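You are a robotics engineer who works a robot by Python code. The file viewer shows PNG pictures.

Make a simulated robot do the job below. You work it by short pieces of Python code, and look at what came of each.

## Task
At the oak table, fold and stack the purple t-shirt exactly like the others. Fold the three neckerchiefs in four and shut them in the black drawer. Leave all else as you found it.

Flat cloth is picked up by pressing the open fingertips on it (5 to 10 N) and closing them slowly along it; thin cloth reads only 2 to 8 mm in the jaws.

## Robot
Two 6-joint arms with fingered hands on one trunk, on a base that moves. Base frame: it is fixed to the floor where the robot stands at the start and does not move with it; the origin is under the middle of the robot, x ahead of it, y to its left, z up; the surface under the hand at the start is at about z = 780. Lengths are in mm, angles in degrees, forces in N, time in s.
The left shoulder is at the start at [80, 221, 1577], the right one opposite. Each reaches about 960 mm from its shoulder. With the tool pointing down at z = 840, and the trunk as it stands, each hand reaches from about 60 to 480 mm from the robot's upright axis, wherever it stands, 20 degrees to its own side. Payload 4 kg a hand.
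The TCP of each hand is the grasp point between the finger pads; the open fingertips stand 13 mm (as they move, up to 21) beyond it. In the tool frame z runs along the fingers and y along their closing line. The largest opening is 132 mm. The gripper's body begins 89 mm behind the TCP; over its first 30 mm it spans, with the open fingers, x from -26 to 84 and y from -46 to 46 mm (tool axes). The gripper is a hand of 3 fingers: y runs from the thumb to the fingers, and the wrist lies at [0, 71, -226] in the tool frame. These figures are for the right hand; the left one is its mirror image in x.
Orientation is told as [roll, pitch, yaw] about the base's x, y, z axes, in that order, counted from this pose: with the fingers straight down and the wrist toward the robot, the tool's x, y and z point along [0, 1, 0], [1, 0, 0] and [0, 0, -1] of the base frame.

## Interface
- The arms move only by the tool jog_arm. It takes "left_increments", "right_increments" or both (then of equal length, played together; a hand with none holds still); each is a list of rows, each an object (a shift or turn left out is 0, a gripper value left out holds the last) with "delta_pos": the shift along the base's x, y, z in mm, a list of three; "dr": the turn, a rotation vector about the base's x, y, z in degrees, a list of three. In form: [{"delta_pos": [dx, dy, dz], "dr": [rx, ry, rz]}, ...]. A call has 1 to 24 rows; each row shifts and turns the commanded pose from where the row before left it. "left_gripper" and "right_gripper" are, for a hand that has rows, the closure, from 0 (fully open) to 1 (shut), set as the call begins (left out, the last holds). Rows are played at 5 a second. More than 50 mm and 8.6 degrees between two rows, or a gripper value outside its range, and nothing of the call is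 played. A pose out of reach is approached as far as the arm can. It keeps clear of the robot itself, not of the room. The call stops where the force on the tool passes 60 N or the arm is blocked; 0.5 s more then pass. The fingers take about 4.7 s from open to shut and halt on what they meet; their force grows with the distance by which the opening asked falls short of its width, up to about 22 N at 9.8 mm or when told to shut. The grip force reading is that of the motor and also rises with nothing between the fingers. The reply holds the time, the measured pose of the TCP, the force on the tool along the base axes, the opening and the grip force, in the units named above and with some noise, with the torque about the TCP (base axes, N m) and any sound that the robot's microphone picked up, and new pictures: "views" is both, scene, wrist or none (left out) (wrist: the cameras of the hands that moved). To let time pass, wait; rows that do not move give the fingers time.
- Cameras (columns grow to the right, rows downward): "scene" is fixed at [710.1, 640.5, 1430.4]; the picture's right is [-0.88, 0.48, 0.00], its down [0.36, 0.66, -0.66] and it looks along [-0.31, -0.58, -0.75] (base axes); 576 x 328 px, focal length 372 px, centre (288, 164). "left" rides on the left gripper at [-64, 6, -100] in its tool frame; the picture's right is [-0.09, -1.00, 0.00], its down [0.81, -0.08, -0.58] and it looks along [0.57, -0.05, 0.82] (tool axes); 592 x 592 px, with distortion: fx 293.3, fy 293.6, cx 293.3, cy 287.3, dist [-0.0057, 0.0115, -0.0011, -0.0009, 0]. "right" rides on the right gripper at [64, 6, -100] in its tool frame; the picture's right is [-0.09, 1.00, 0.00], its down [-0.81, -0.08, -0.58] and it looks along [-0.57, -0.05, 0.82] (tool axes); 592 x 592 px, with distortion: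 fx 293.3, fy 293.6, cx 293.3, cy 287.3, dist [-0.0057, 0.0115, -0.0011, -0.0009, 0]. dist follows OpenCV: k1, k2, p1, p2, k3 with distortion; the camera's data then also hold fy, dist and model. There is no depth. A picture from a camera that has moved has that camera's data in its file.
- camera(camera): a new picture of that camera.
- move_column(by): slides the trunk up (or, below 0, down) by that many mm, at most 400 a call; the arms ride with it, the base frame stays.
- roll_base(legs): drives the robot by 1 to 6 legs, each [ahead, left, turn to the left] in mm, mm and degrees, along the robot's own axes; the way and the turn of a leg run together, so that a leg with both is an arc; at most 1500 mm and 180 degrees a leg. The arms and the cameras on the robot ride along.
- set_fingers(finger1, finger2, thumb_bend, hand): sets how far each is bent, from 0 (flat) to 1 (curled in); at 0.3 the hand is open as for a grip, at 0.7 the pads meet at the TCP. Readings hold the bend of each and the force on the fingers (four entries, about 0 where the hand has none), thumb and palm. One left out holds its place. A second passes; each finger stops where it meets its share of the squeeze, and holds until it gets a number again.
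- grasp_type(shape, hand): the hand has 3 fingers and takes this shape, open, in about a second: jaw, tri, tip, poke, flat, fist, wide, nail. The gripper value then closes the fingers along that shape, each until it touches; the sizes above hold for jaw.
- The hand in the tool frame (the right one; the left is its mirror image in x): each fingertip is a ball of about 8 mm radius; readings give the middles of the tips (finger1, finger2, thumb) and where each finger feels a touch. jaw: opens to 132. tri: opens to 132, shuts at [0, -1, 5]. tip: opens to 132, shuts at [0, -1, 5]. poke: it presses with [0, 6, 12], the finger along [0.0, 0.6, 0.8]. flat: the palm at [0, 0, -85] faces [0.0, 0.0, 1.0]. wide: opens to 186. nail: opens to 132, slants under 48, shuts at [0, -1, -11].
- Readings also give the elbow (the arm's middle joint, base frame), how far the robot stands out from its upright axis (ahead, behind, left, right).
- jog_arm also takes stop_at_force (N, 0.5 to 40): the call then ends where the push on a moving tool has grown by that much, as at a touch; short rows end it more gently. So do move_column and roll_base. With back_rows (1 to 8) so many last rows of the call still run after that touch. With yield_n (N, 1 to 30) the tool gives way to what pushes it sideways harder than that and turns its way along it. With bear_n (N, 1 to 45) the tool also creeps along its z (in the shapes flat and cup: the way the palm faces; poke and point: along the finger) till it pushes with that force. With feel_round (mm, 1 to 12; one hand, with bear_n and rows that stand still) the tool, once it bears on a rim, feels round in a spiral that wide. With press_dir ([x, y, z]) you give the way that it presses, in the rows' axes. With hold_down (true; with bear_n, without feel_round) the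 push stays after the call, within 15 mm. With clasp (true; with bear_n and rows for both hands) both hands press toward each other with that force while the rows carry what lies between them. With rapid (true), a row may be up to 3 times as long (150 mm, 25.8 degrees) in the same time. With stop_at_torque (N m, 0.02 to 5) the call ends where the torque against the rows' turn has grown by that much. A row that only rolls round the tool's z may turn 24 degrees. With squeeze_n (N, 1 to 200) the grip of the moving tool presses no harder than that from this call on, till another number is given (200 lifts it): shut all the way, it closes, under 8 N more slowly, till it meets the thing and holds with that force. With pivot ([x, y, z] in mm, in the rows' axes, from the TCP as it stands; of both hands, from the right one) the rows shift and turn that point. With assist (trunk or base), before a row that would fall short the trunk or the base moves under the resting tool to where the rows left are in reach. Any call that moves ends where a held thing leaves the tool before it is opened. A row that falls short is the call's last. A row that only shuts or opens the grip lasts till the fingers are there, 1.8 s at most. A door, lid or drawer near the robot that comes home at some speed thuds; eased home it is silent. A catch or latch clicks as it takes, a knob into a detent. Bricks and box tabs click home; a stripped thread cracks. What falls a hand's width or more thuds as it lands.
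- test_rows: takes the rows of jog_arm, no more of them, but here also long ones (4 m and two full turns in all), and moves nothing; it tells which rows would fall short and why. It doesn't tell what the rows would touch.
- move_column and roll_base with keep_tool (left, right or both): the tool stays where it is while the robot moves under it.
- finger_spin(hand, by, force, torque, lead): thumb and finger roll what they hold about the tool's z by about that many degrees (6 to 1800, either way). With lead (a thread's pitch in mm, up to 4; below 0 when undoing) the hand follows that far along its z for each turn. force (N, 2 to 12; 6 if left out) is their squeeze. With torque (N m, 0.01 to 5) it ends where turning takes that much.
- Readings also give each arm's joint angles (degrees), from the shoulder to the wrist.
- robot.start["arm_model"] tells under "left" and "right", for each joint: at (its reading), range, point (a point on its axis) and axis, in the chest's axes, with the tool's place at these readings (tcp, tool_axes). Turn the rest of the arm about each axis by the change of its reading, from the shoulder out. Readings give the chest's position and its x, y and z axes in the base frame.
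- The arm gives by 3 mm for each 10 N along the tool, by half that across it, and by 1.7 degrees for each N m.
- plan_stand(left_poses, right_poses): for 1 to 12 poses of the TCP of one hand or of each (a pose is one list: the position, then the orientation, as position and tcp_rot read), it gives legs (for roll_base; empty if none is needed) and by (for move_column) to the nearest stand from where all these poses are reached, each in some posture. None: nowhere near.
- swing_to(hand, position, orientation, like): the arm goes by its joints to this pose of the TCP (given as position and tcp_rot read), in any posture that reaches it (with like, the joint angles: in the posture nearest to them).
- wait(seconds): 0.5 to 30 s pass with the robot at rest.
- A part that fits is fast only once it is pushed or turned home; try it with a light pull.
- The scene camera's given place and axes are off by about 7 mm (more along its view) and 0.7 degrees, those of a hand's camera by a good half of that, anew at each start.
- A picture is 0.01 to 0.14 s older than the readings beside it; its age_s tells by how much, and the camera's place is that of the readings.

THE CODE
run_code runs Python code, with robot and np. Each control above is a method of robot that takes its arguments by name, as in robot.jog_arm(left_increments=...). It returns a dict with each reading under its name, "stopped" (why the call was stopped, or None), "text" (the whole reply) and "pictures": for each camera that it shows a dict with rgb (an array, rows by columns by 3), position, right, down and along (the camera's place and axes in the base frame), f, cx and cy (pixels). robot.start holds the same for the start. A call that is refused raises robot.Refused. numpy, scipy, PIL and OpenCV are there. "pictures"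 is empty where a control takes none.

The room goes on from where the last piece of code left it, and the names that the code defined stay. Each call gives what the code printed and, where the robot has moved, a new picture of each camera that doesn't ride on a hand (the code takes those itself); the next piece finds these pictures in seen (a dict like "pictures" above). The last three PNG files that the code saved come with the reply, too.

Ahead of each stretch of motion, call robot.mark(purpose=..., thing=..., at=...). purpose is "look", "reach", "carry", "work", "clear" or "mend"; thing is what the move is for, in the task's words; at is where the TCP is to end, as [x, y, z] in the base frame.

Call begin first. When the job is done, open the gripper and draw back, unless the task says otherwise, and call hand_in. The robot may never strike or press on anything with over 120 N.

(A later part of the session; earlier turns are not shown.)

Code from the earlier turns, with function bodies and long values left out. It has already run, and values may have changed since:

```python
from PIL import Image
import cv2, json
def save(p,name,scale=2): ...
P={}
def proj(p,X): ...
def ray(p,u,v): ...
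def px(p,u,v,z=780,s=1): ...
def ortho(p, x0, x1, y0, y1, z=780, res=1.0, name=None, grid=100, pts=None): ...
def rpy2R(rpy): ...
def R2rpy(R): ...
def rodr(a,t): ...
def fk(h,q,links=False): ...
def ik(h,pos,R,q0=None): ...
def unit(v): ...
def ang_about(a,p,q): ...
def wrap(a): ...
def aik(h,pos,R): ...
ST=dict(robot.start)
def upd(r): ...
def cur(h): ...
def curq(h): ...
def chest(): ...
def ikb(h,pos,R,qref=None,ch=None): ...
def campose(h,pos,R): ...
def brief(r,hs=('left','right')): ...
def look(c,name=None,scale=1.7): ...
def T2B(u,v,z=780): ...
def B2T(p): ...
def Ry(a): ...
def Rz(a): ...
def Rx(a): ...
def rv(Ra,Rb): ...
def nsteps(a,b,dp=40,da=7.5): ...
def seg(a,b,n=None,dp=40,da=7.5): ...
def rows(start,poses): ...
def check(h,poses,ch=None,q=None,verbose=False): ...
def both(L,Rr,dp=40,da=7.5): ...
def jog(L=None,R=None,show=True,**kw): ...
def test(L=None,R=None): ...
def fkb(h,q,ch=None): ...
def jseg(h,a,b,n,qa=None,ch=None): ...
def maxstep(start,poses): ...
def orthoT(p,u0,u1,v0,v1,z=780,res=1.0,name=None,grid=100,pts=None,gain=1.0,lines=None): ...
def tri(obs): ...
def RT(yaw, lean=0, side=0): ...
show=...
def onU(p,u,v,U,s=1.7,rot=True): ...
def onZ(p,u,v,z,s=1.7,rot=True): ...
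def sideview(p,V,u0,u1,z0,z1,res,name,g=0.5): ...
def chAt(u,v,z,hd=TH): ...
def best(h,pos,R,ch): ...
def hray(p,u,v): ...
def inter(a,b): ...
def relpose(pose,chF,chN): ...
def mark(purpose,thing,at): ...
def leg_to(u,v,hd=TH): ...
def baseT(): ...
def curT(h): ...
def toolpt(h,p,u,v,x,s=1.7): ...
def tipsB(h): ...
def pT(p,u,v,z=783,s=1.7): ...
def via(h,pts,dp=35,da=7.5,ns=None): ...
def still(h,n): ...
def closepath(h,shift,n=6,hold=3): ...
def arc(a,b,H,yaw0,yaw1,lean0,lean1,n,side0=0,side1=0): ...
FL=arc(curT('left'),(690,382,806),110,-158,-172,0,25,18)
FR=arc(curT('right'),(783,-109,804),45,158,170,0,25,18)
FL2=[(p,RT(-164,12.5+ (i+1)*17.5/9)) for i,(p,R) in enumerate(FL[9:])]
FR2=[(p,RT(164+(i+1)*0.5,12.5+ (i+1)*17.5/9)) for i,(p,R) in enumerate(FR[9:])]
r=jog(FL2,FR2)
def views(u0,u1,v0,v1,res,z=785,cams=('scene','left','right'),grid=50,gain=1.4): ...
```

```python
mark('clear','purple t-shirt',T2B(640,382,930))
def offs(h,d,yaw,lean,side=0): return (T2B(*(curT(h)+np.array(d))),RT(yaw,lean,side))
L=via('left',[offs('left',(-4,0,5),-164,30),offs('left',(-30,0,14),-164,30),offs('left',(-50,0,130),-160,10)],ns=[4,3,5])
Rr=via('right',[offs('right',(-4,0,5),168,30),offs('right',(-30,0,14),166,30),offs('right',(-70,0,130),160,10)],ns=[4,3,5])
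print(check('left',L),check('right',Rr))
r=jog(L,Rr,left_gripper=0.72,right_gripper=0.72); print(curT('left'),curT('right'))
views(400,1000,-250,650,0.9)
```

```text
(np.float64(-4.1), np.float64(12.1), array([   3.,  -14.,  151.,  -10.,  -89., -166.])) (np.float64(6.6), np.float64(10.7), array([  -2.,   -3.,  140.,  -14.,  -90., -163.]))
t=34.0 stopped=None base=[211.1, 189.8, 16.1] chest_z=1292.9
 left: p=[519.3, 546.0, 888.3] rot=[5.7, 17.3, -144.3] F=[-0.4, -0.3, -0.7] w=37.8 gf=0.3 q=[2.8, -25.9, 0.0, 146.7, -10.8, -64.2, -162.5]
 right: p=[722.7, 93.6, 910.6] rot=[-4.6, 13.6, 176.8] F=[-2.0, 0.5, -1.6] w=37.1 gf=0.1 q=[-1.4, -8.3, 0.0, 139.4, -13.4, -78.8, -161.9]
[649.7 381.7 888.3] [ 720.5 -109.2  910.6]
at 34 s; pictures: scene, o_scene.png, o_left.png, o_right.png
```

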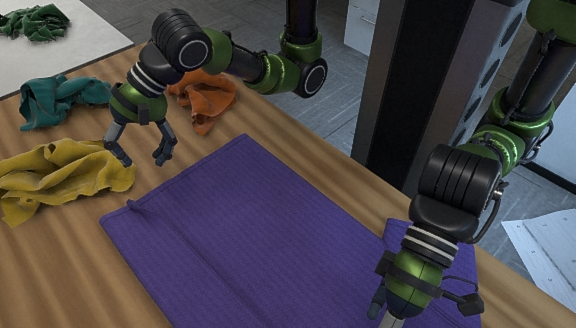

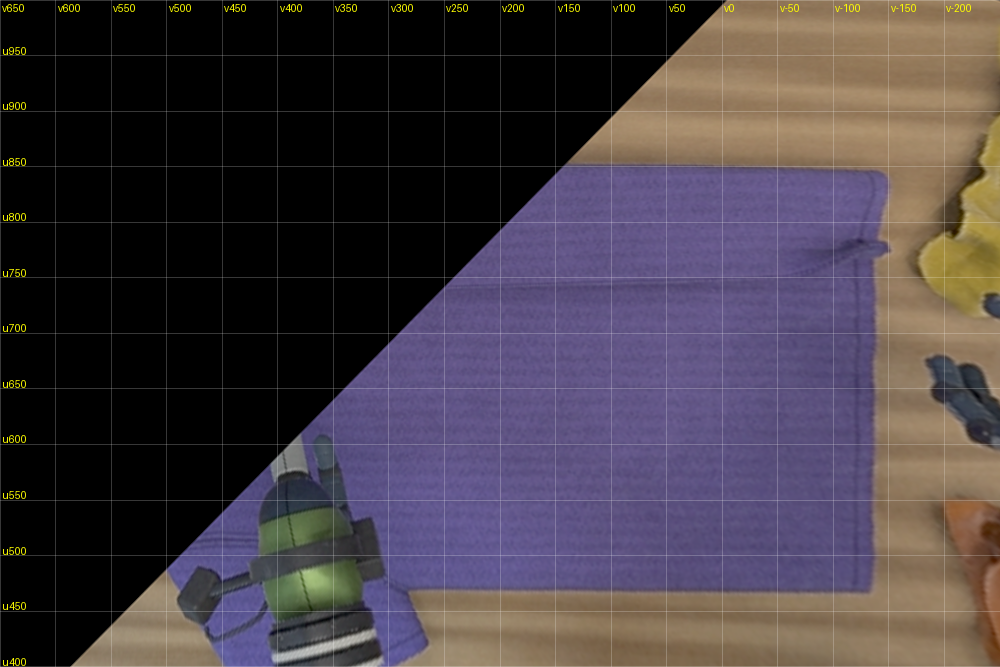

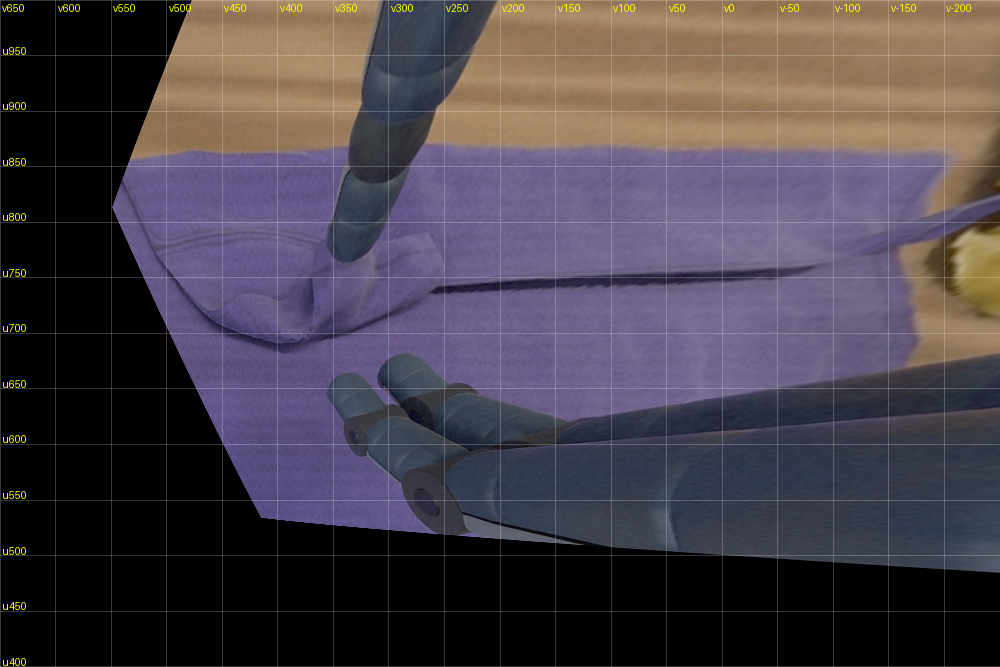

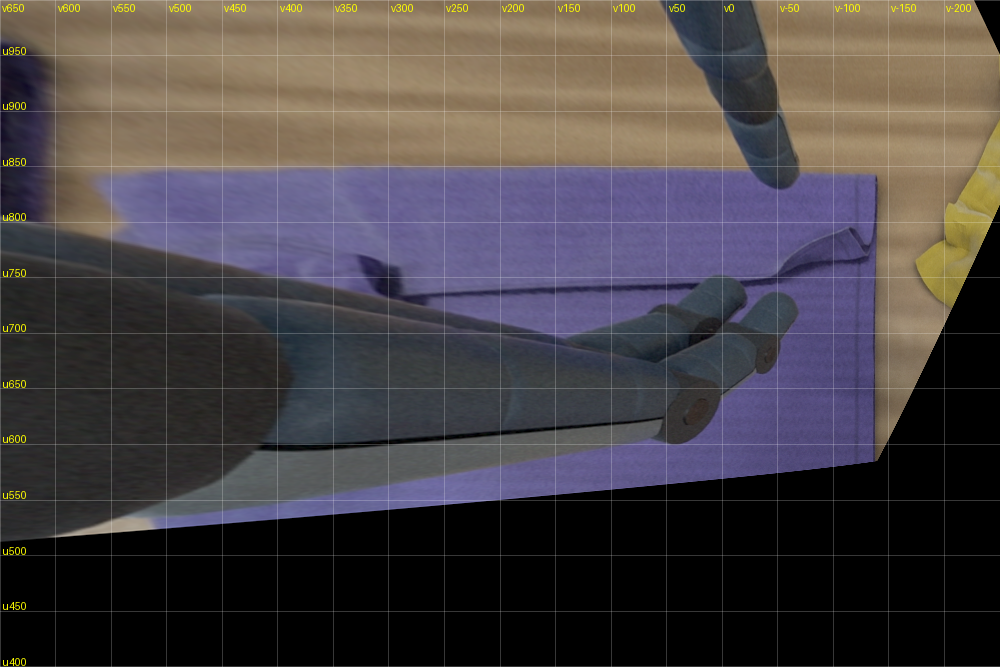

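```python
def crop(p,box,name,s=4,g=0.55):
    x0,y0,x1,y1=box; im=(255*(p['rgb'][y0:y1,x0:x1]/255.)**g).astype(np.uint8)
    Image.fromarray(im).resize((int((x1-x0)*s),int((y1-y0)*s)),Image.BICUBIC).save(name)
show(P['left'],'left.png',rot=False,g=0.55); show(P['right'],'right.png',rot=False,g=0.55)
orthoT(P['left'],640,880,220,560,z=795,res=0.35,name='a.png',gain=1.8,grid=20)
```

```text
at 34 s; pictures: left.png, right.png, a.png
```

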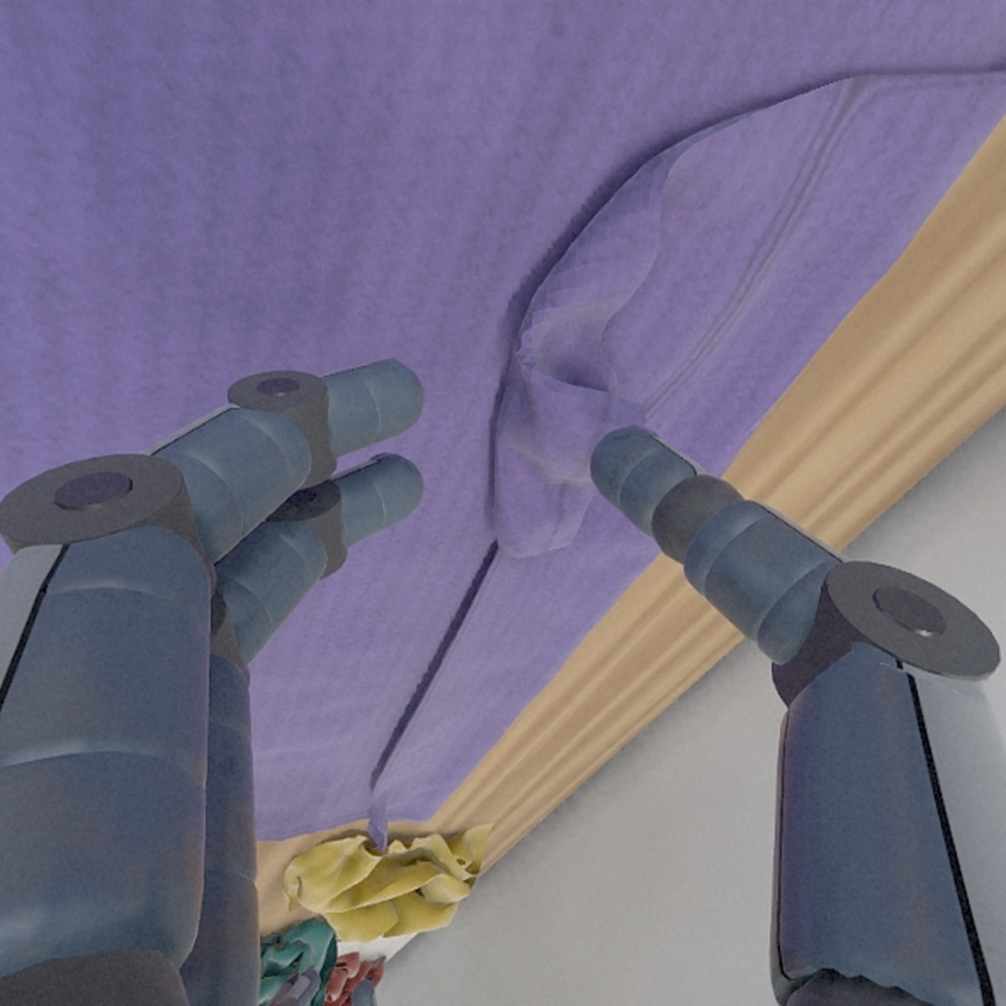

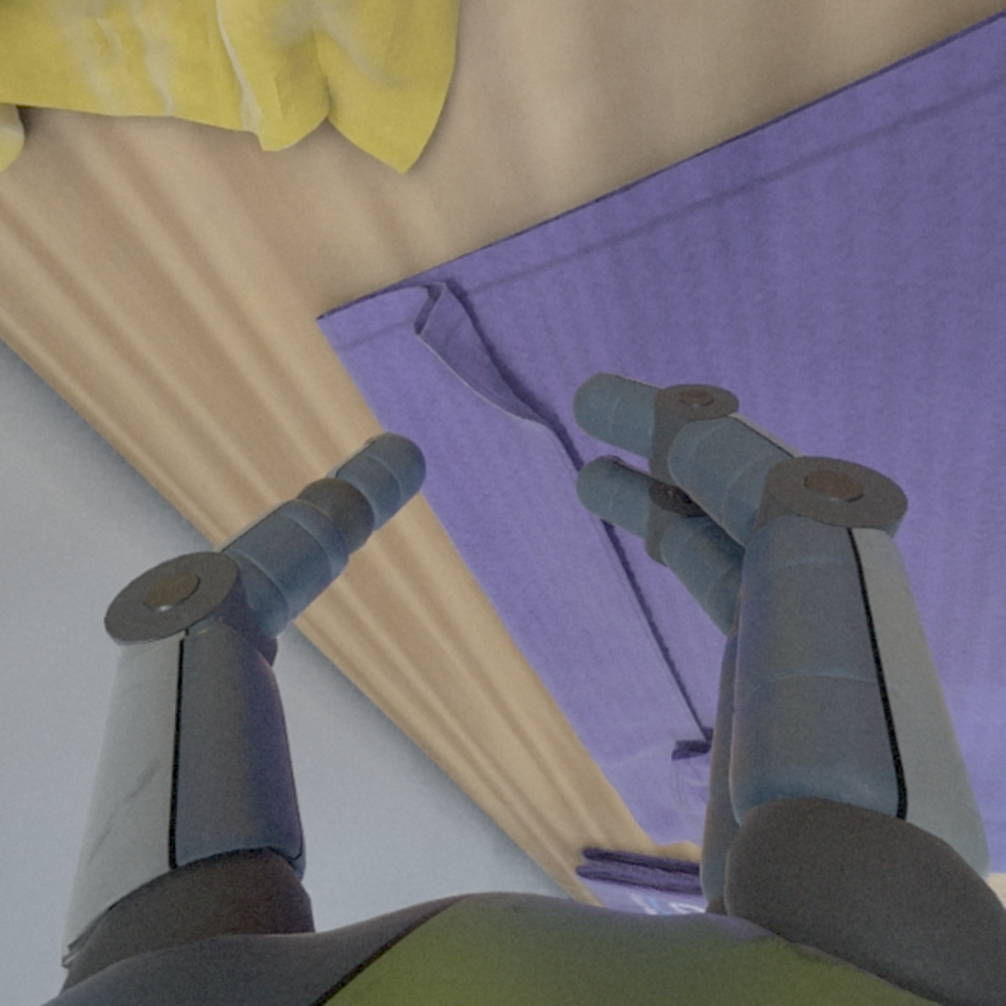

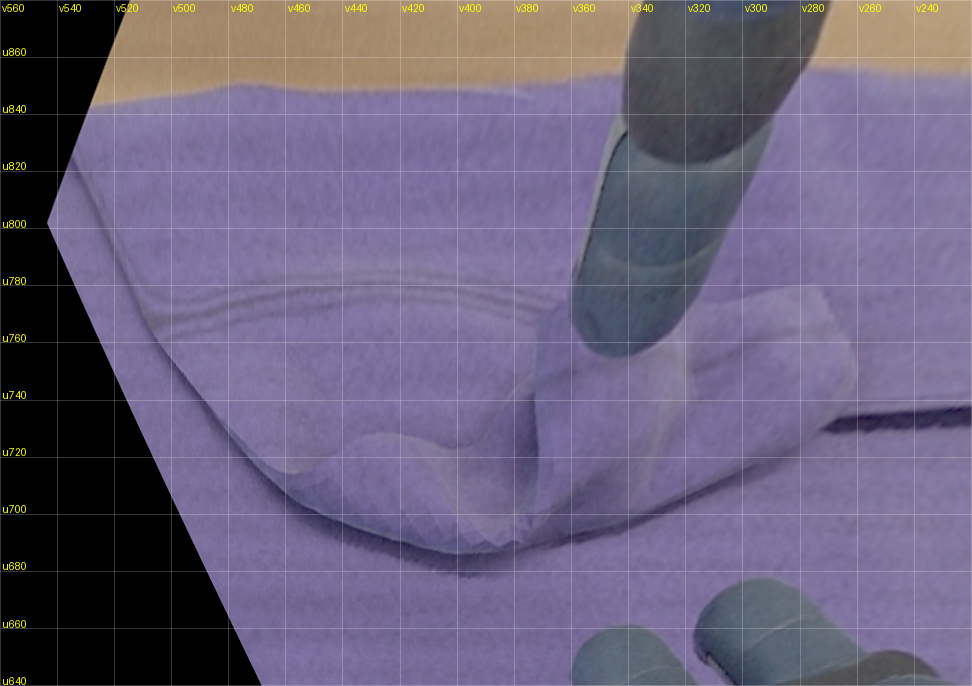

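```python
def tippose(u,v,zb,R,tip):  # TCP pose that puts the underside of a fingertip ball at (u,v,zb)
    return (T2B(u,v,zb+8)-R@np.array(tip,float),R)
th=[0,-42,4.5]
RL=RT(-162,-12); RR=RT(162,-12)
wl=[tippose(815,345,840,RL,th),tippose(822,345,788.5,RL,th),tippose(720,355,789,RL,th),tippose(660,372,789,RL,th),tippose(590,390,788,RL,th),tippose(575,392,830,RL,th)]
wr=[tippose(800,-112,840,RR,th),tippose(805,-112,789.5,RR,th),tippose(765,-112,789.5,RR,th),tippose(740,-112,789,RR,th),tippose(715,-112,788,RR,th),tippose(700,-112,830,RR,th)]
ns=[6,3,6,3,4,2]
L=via('left',wl,ns=ns); Rr=via('right',wr,ns=ns)
print(check('left',L),check('right',Rr),maxstep(cur('left'),L),maxstep(cur('right'),Rr)); test(L,Rr)
```

```text
(np.float64(0.6), np.float64(9.1), array([   3.,  -24.,  146.,  -10.,  -95., -170.])) (np.float64(6.4), np.float64(5.1), array([  -3.,   -4.,  129.,  -13., -100., -165.])) (np.float64(23.2), np.float64(5.0)) (np.float64(22.3), np.float64(4.4))
every row is in reach
left fingertips at the last pose, as now bent (base frame): [[382.0, 507.0, 852.0], [396.0, 487.0, 850.0], [433.0, 527.0, 841.0]]
right fingertips at the last pose, as now bent (base frame): [[637.0, 76.0, 851.0], [637.0, 100.0, 851.0], [691.0, 86.0, 841.0]]
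at 34 s; pictures: scene
```

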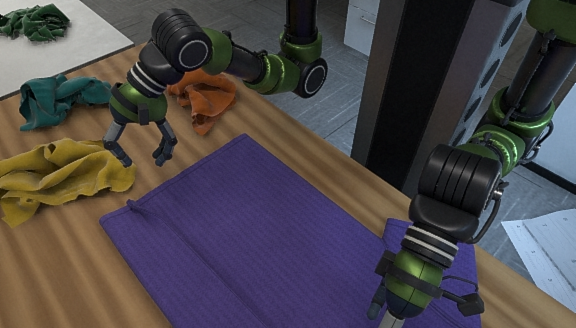

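```python
mark('mend','purple t-shirt: smooth sleeve and hem corner',L[-3][0])
r=jog(L[:15],Rr[:15],left_gripper=0.5,right_gripper=0.5)
print([np.round(B2T(t),1) for t in tipsB('left')],[np.round(B2T(t),1) for t in tipsB('right')])
show(look('left'),'left.png',rot=False,g=0.55); show(look('right'),'right.png',rot=False,g=0.55)
```

```text
t=37.4 stopped=None base=[211.1, 189.8, 16.1] chest_z=1292.9
 left: p=[561.2, 516.8, 809.1] rot=[-3.6, -11.4, -145.8] F=[1.3, -0.4, 1.0] w=65.9 gf=0.1 q=[-4.9, -4.0, 0.0, 122.2, -13.4, -92.3, -162.4]
 right: p=[726.5, 105.4, 810.3] rot=[3.8, -11.8, 177.4] F=[2.3, 0.1, -0.4] w=65.9 gf=0.0 q=[-2.4, 2.7, 0.0, 115.0, -12.6, -92.0, -163.9]
[array([639.2, 341.3, 813. ]), array([646.6, 318.3, 811.7]), array([719.2, 354.9, 797. ])] [array([684.4, -97.5, 812.9]), array([692. , -74.9, 813. ]), array([ 765.6, -111.6,  797.7])]
at 38 s; pictures: scene, left.png, right.png
```

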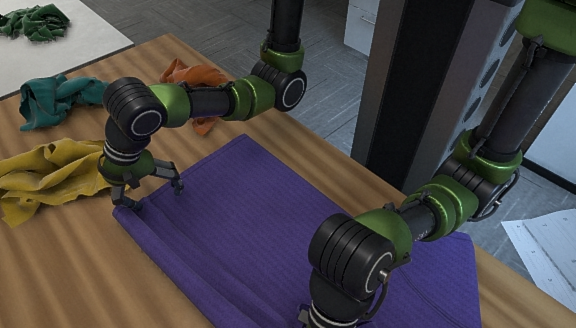

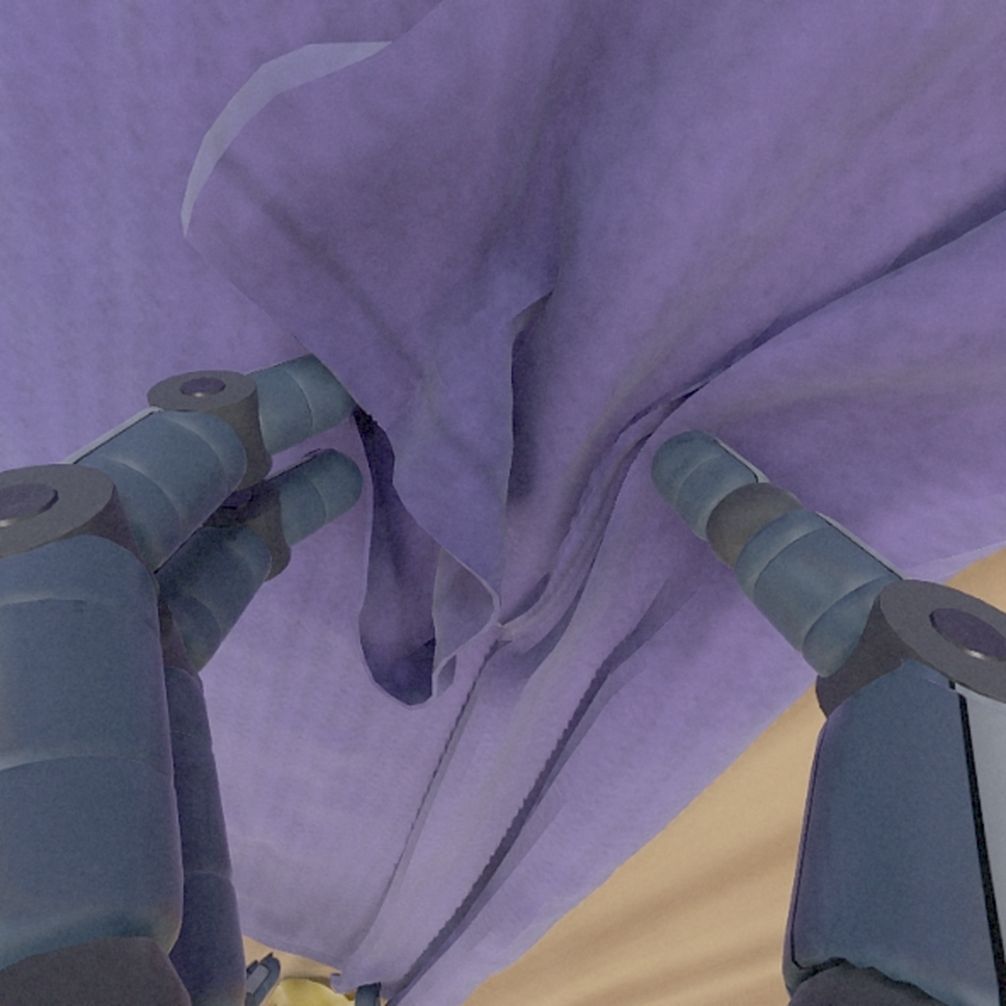

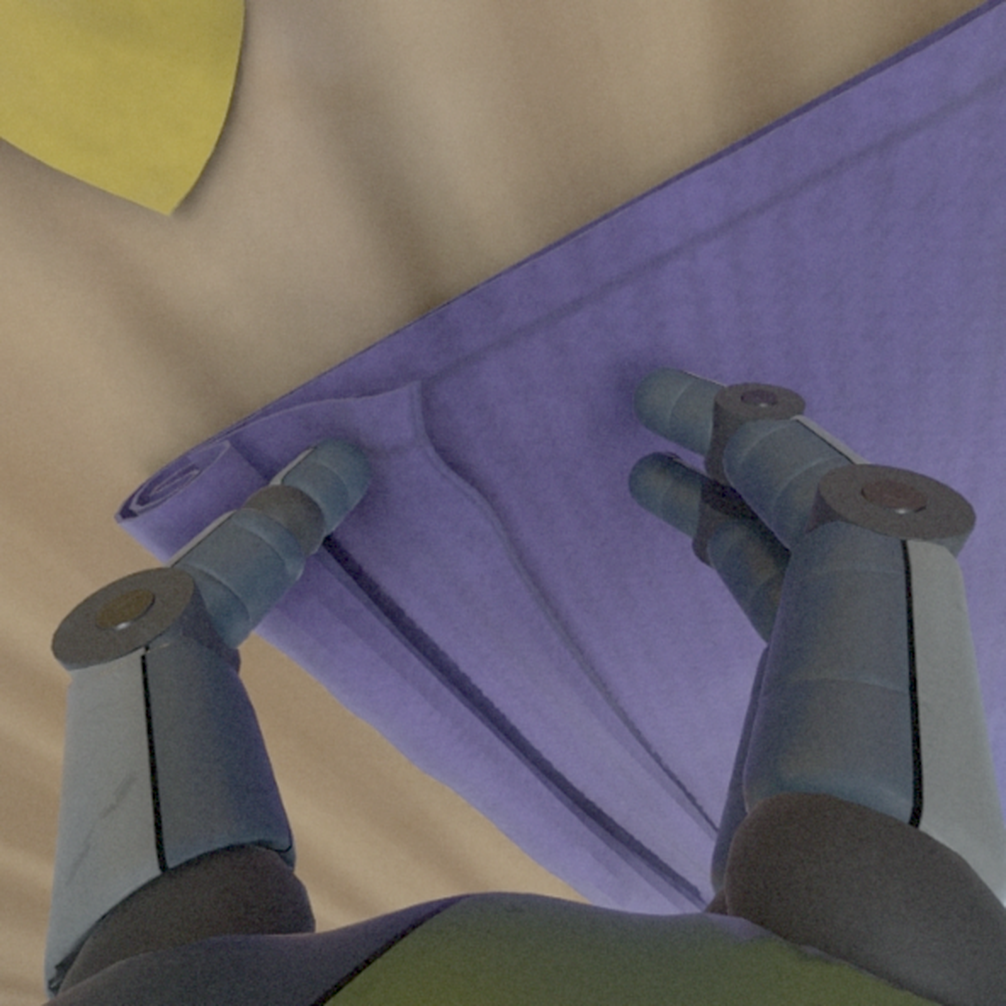

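```python
views(400,1000,-250,650,0.9,z=790,gain=1.7)
```

```text
at 38 s; pictures: o_scene.png, o_left.png, o_right.png
```

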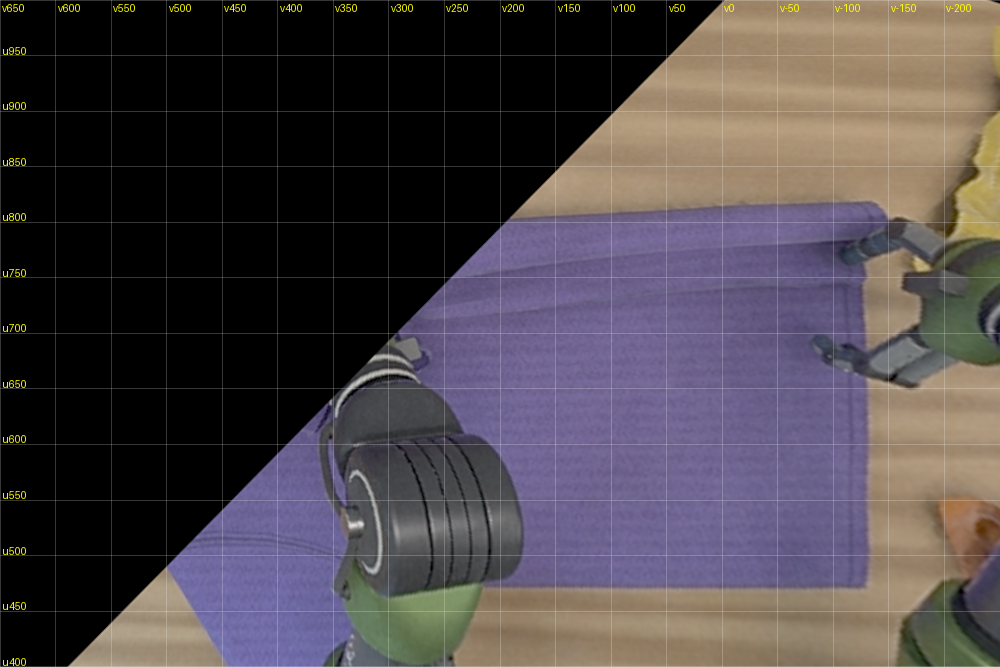

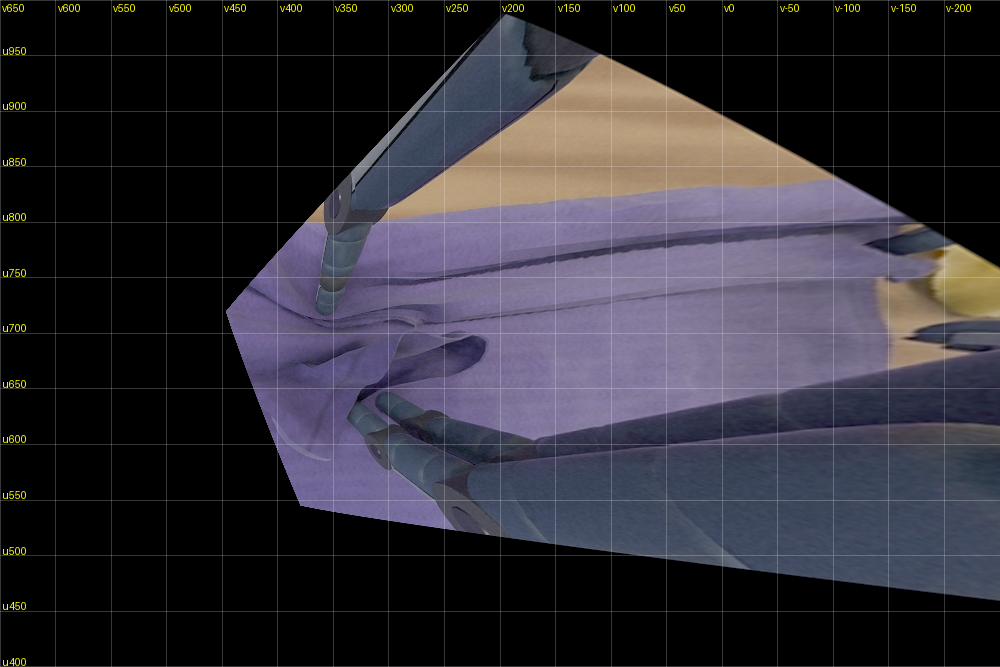

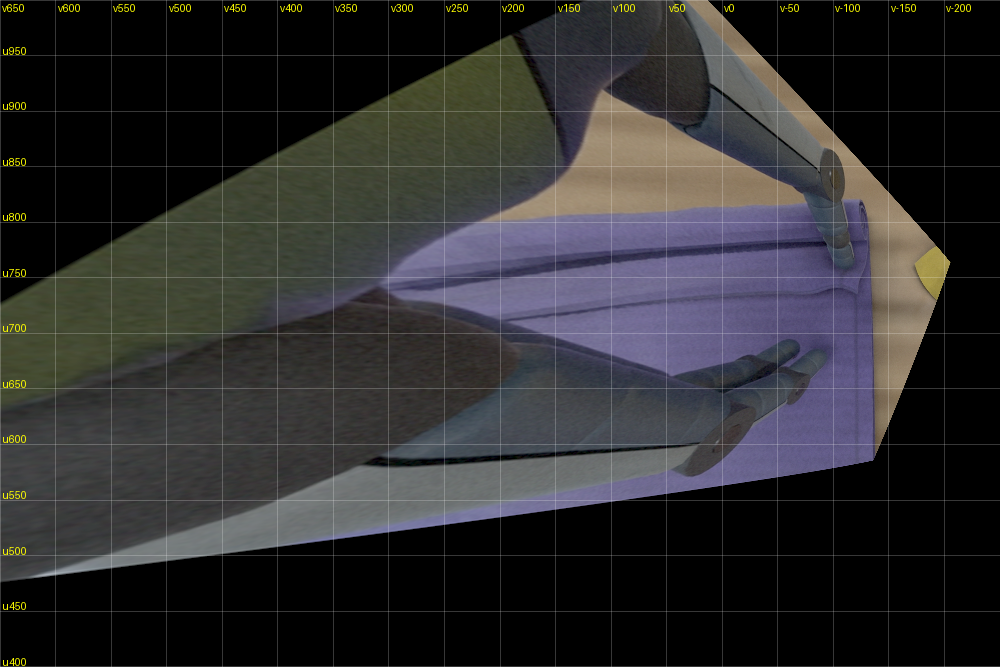

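```python
mark('mend','purple t-shirt: regrip sleeve tip and hem corner',T2B(660,380,890))
L=via('left',[offs('left',(2,0,35),-162,-8),(T2B(680,365,895),RT(-160,0))],ns=[2,3])
Rr=via('right',[offs('right',(0,0,30),162,-8),(T2B(745,-112,880),RT(160,0))],ns=[2,3])
print(check('left',L),check('right',Rr))
r=jog(L,Rr,left_gripper=0.7,right_gripper=0.72)
show(look('left'),'left.png',rot=False,g=0.55); show(look('right'),'right.png',rot=False,g=0.55)
orthoT(P['left'],540,880,180,560,z=797,res=0.4,name='a.png',gain=1.8,grid=20)
```

```text
(np.float64(7.5), np.float64(3.5), array([  -1.,   -5.,  137.,  -13.,  -95., -165.])) (np.float64(7.9), np.float64(3.0), array([  -1.,    3.,  126.,  -13.,  -91., -164.]))
t=39.3 stopped=stopped in row 4 (left hand): the held thing left the tool; the commanded pose is now the measured one base=[211.1, 189.8, 16.1] chest_z=1292.9
 left: p=[556.8, 529.4, 874.5] rot=[-1.0, -3.1, -144.7] F=[0.0, 0.1, -0.2] w=37.4 gf=0.0 q=[-3.2, -4.8, 0.0, 134.2, -14.0, -94.7, -163.6]
 right: p=[738.6, 101.0, 863.9] rot=[0.9, -2.9, 177.3] F=[0.1, -0.6, -0.5] w=36.7 gf=0.1 q=[-1.4, 2.1, 0.0, 124.6, -12.8, -91.5, -164.4]
at 39 s; pictures: scene, left.png, right.png, a.png
```

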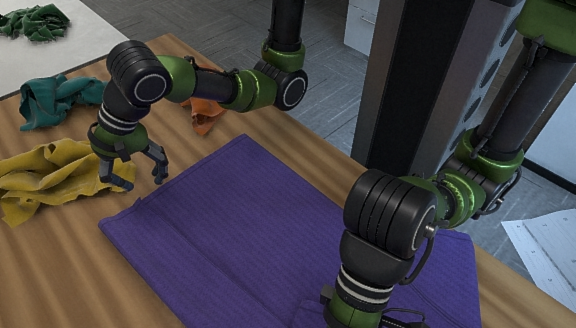

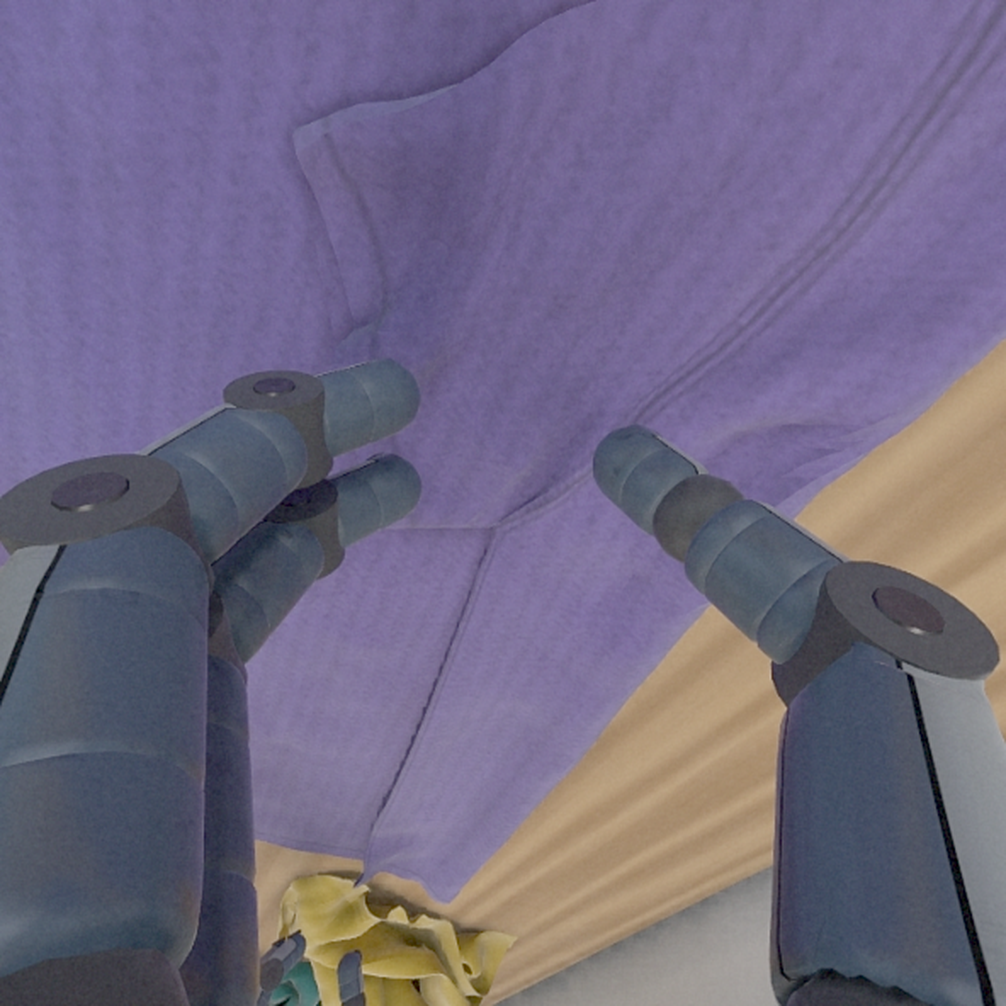

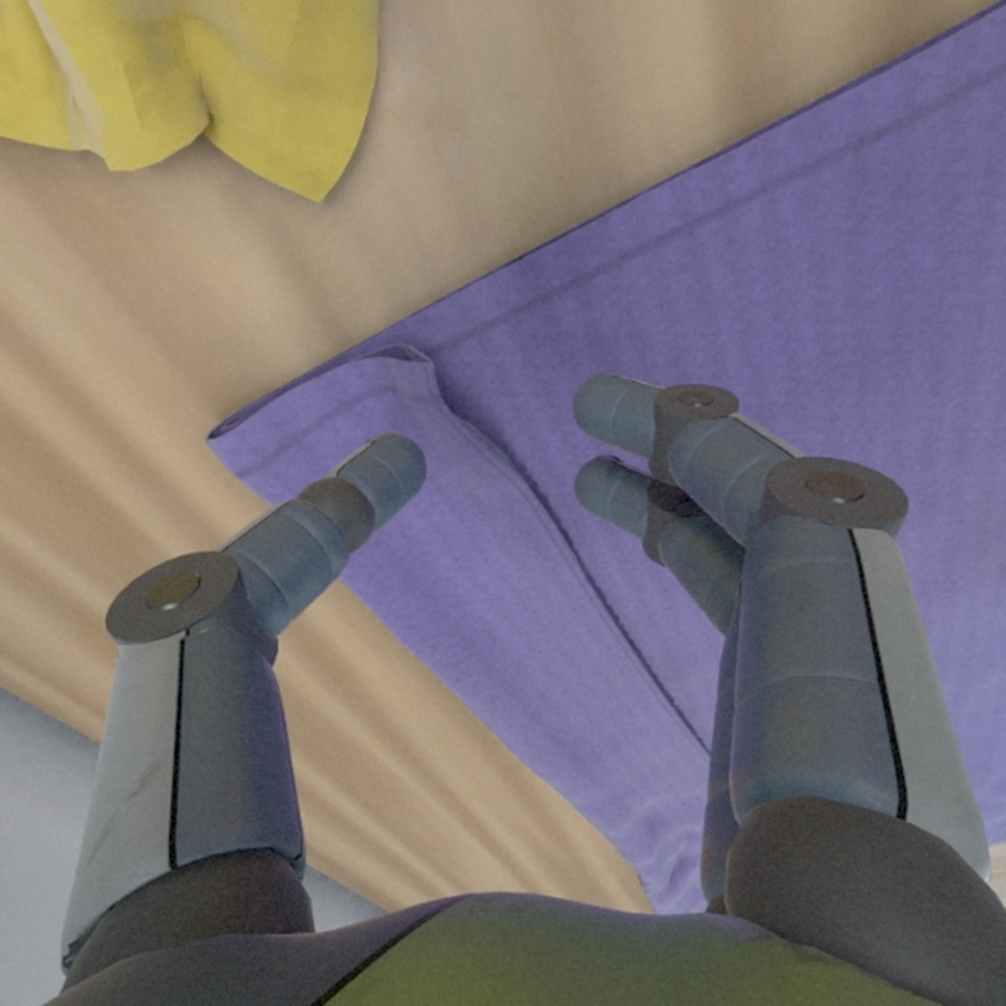

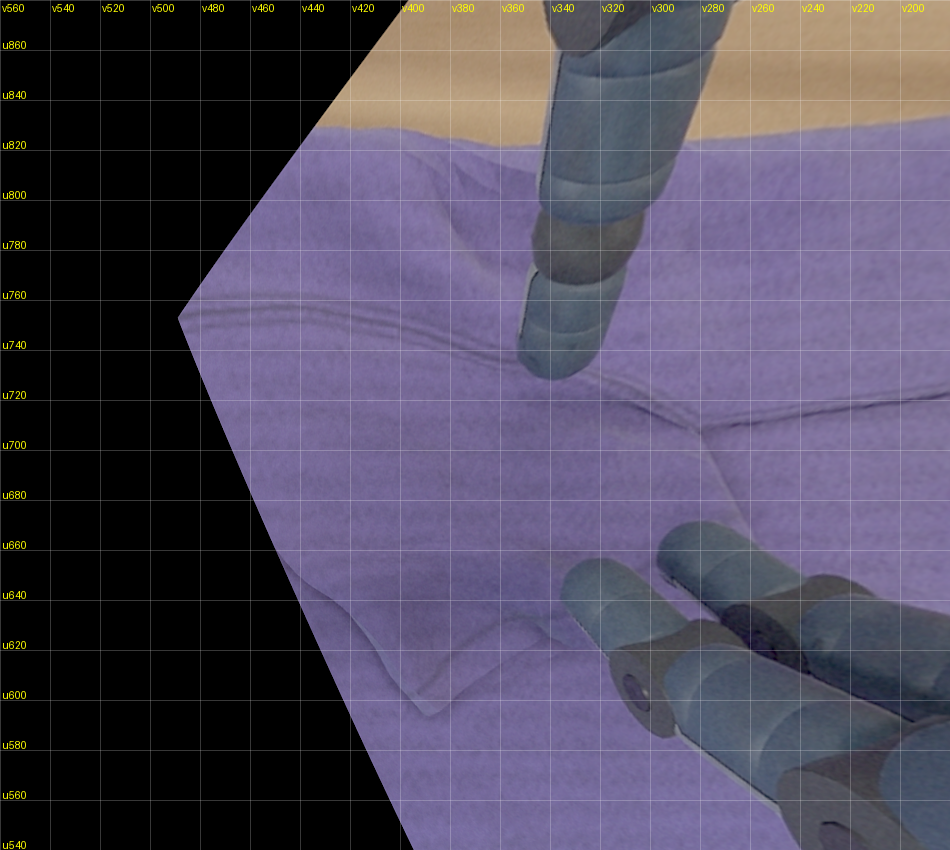

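```python
views(400,1000,-250,650,0.9,z=790,gain=1.7)
```

```text
at 39 s; pictures: o_scene.png, o_left.png, o_right.png
```

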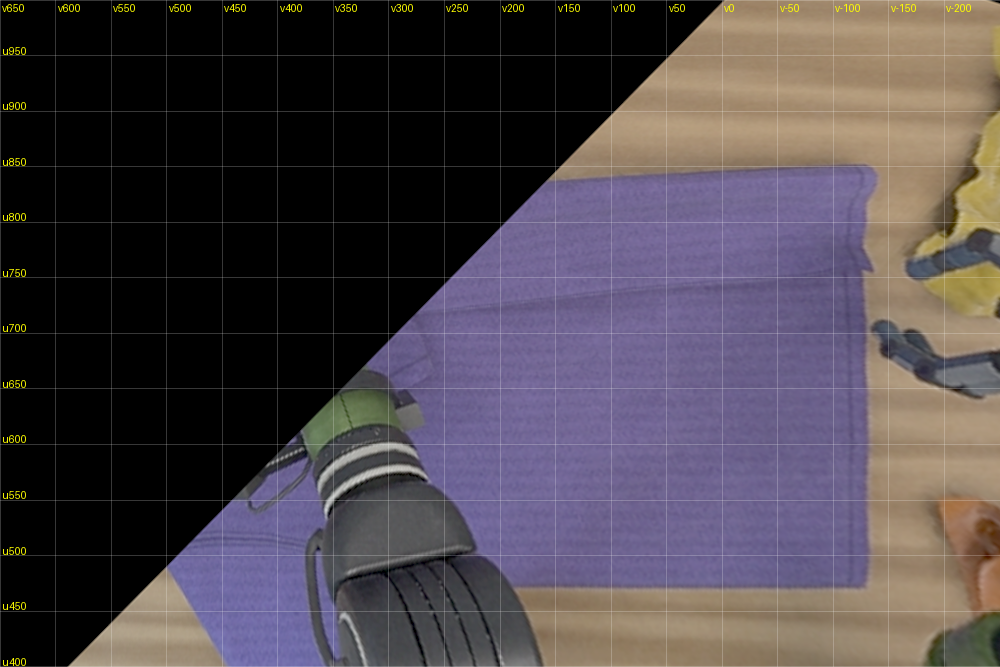

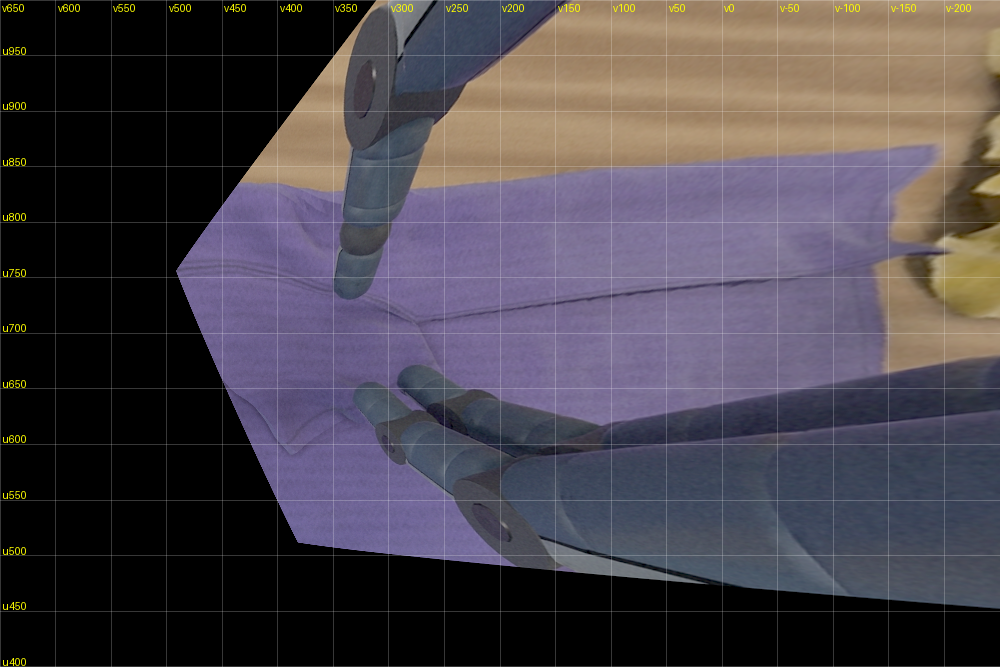

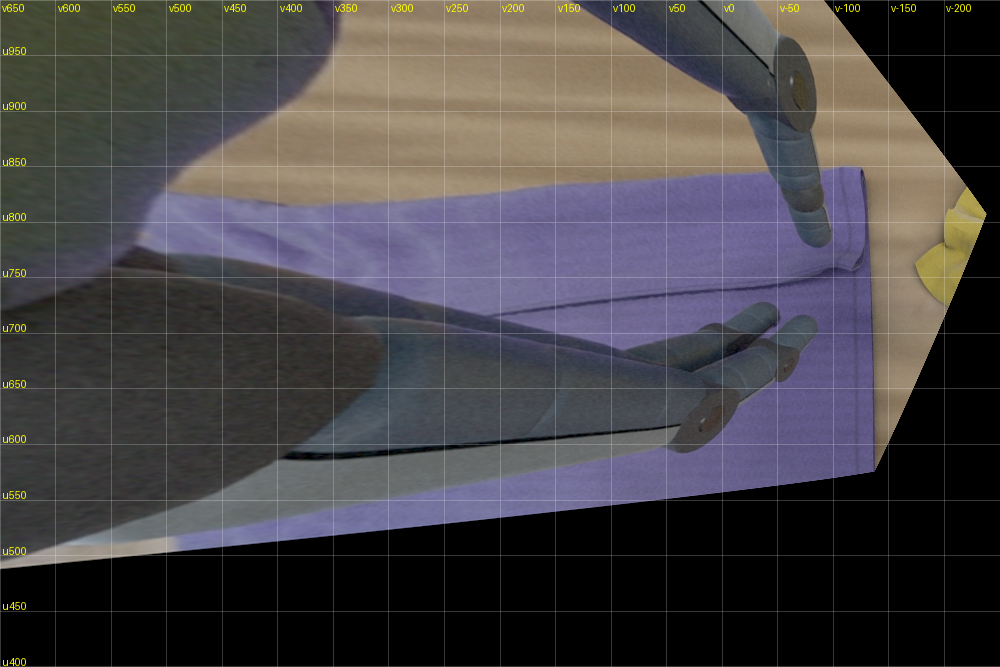

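```python
thL=np.array(ST['left_fingertips'][2]); print(thL,ST['left_gripper_width'])
RL=RT(-160,-15)
wl=[tippose(803,345,830,RL,thL),tippose(803,345,787,RL,thL),tippose(831,345,787,RL,thL),tippose(832,345,810,RL,thL),(T2B(760,400,900),RT(-155,0))]
L=via('left',wl,ns=[4,3,4,2,4]); print(check('left',L),maxstep(cur('left'),L))
mark('mend','purple t-shirt: straighten the fold',L[10][0])
r=jog(L,None)
views(400,1000,-250,650,0.9,z=790,gain=1.7)
```

```text
[ -0.2 -27.5   3.6] 37.4
(np.float64(7.8), np.float64(7.6), array([   3.,    7.,  124.,  -14.,  -94., -164.])) (np.float64(27.0), np.float64(4.0))
t=43.4 stopped=None base=[211.1, 189.8, 16.1] chest_z=1292.9
 left: p=[620.2, 593.9, 900.2] rot=[0.1, 0.0, -139.1] F=[0.9, -0.2, 0.4] w=38.9 gf=0.1 q=[3.4, 7.0, 0.0, 125.1, -13.5, -93.9, -164.2]
at 43 s; pictures: scene, o_scene.png, o_left.png, o_right.png
```

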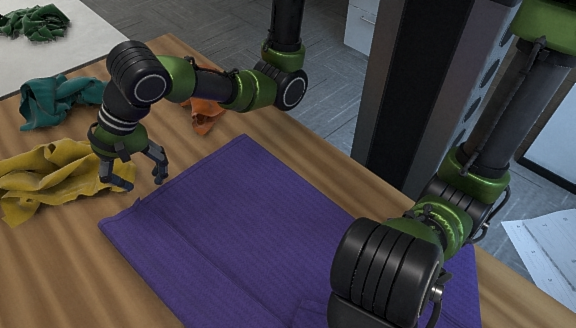

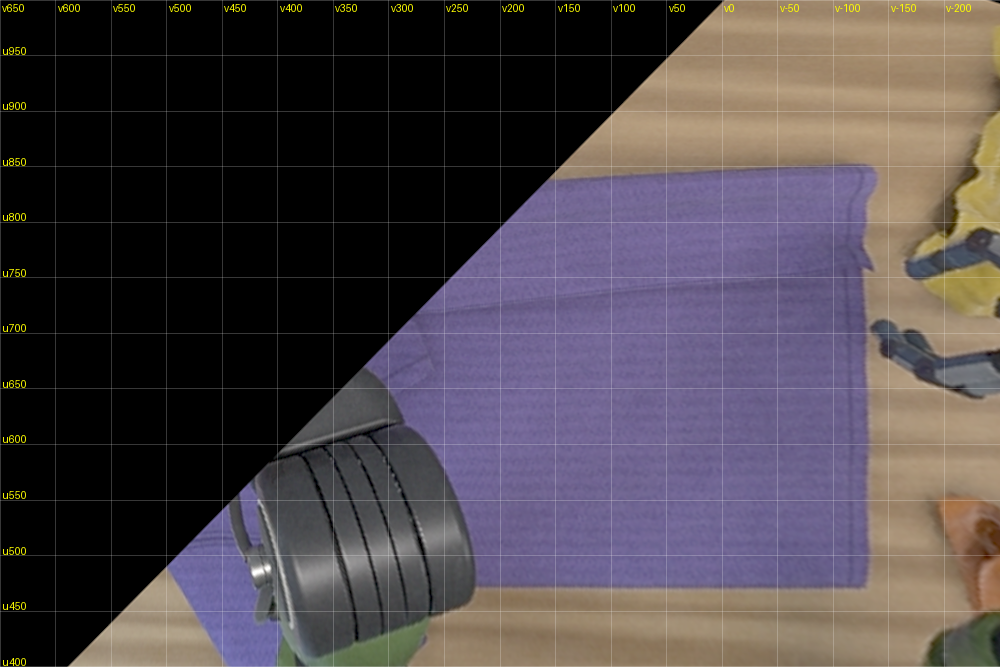

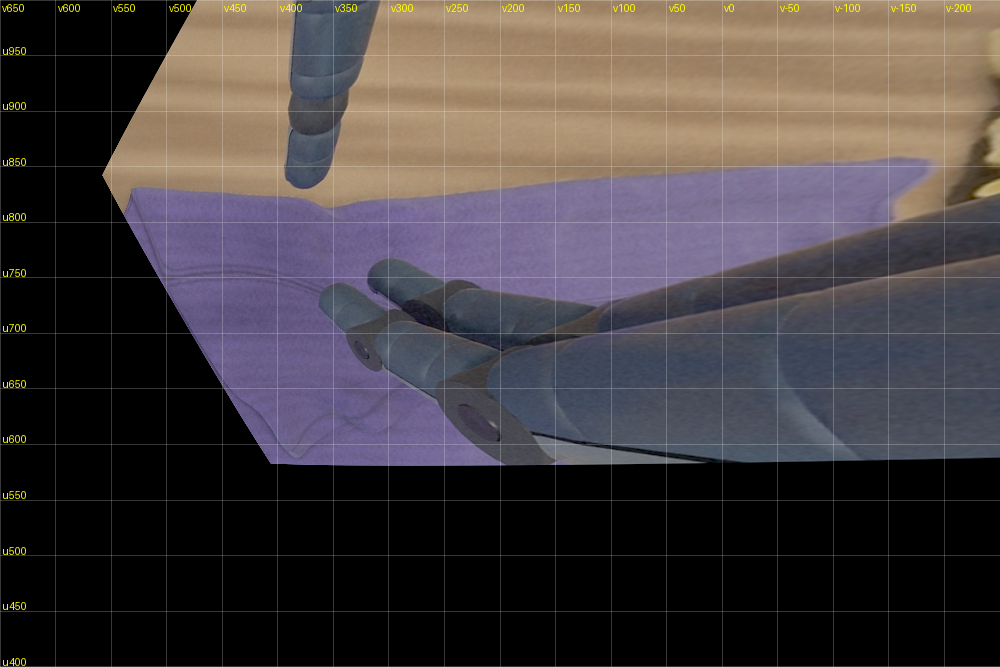

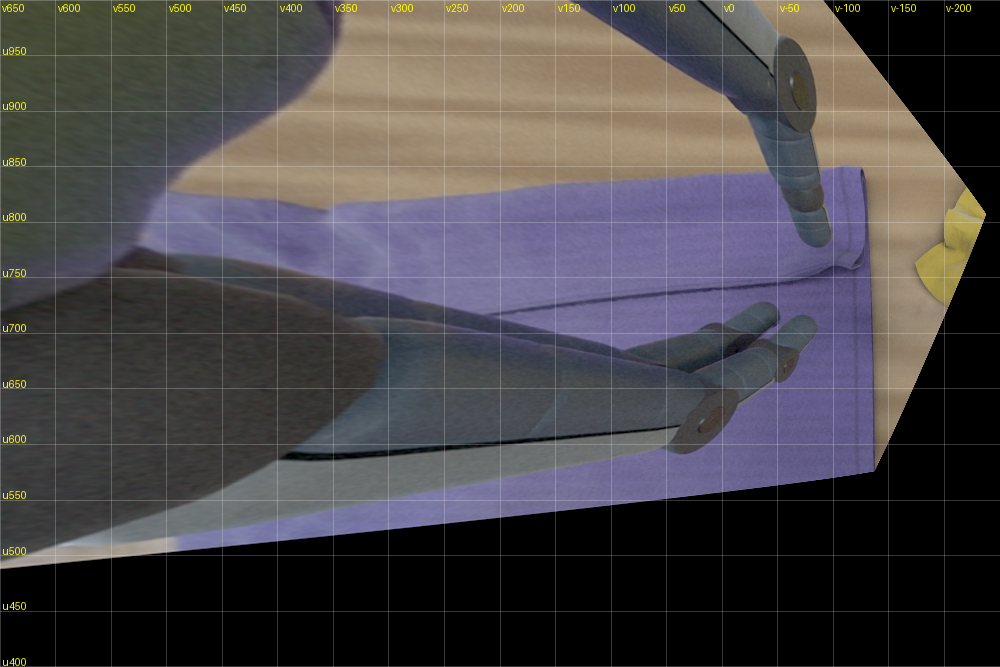

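```python
def enh(p,name,box=None,s=1.7,lo=2,hi=98,rot=False):
    im=p['rgb'] if box is None else p['rgb'][box[1]:box[3],box[0]:box[2]]
    f=cv2.GaussianBlur(im.astype(np.float32),(0,0),0.9); m=(f[...,2]>f[...,0]*1.15)&(f[...,0]>f[...,1]*1.05)
    g=f.mean(2); a,b=np.percentile(g[m],[lo,hi]) if m.sum()>100 else np.percentile(g,[lo,hi])
    o=np.clip((g-a)/(b-a)*200+30,0,255).astype(np.uint8)
    I=Image.fromarray(o).resize((int(o.shape[1]*s),int(o.shape[0]*s)),Image.BICUBIC); (I.rotate(180) if rot else I).save(name)
show(P['left'],'left.png',rot=False,g=0.55); enh(P['left'],'a.png'); crop(P['right'],(300,440,460,560),'b.png',7)
```

```text
at 43 s; pictures: left.png, a.png, b.png
```

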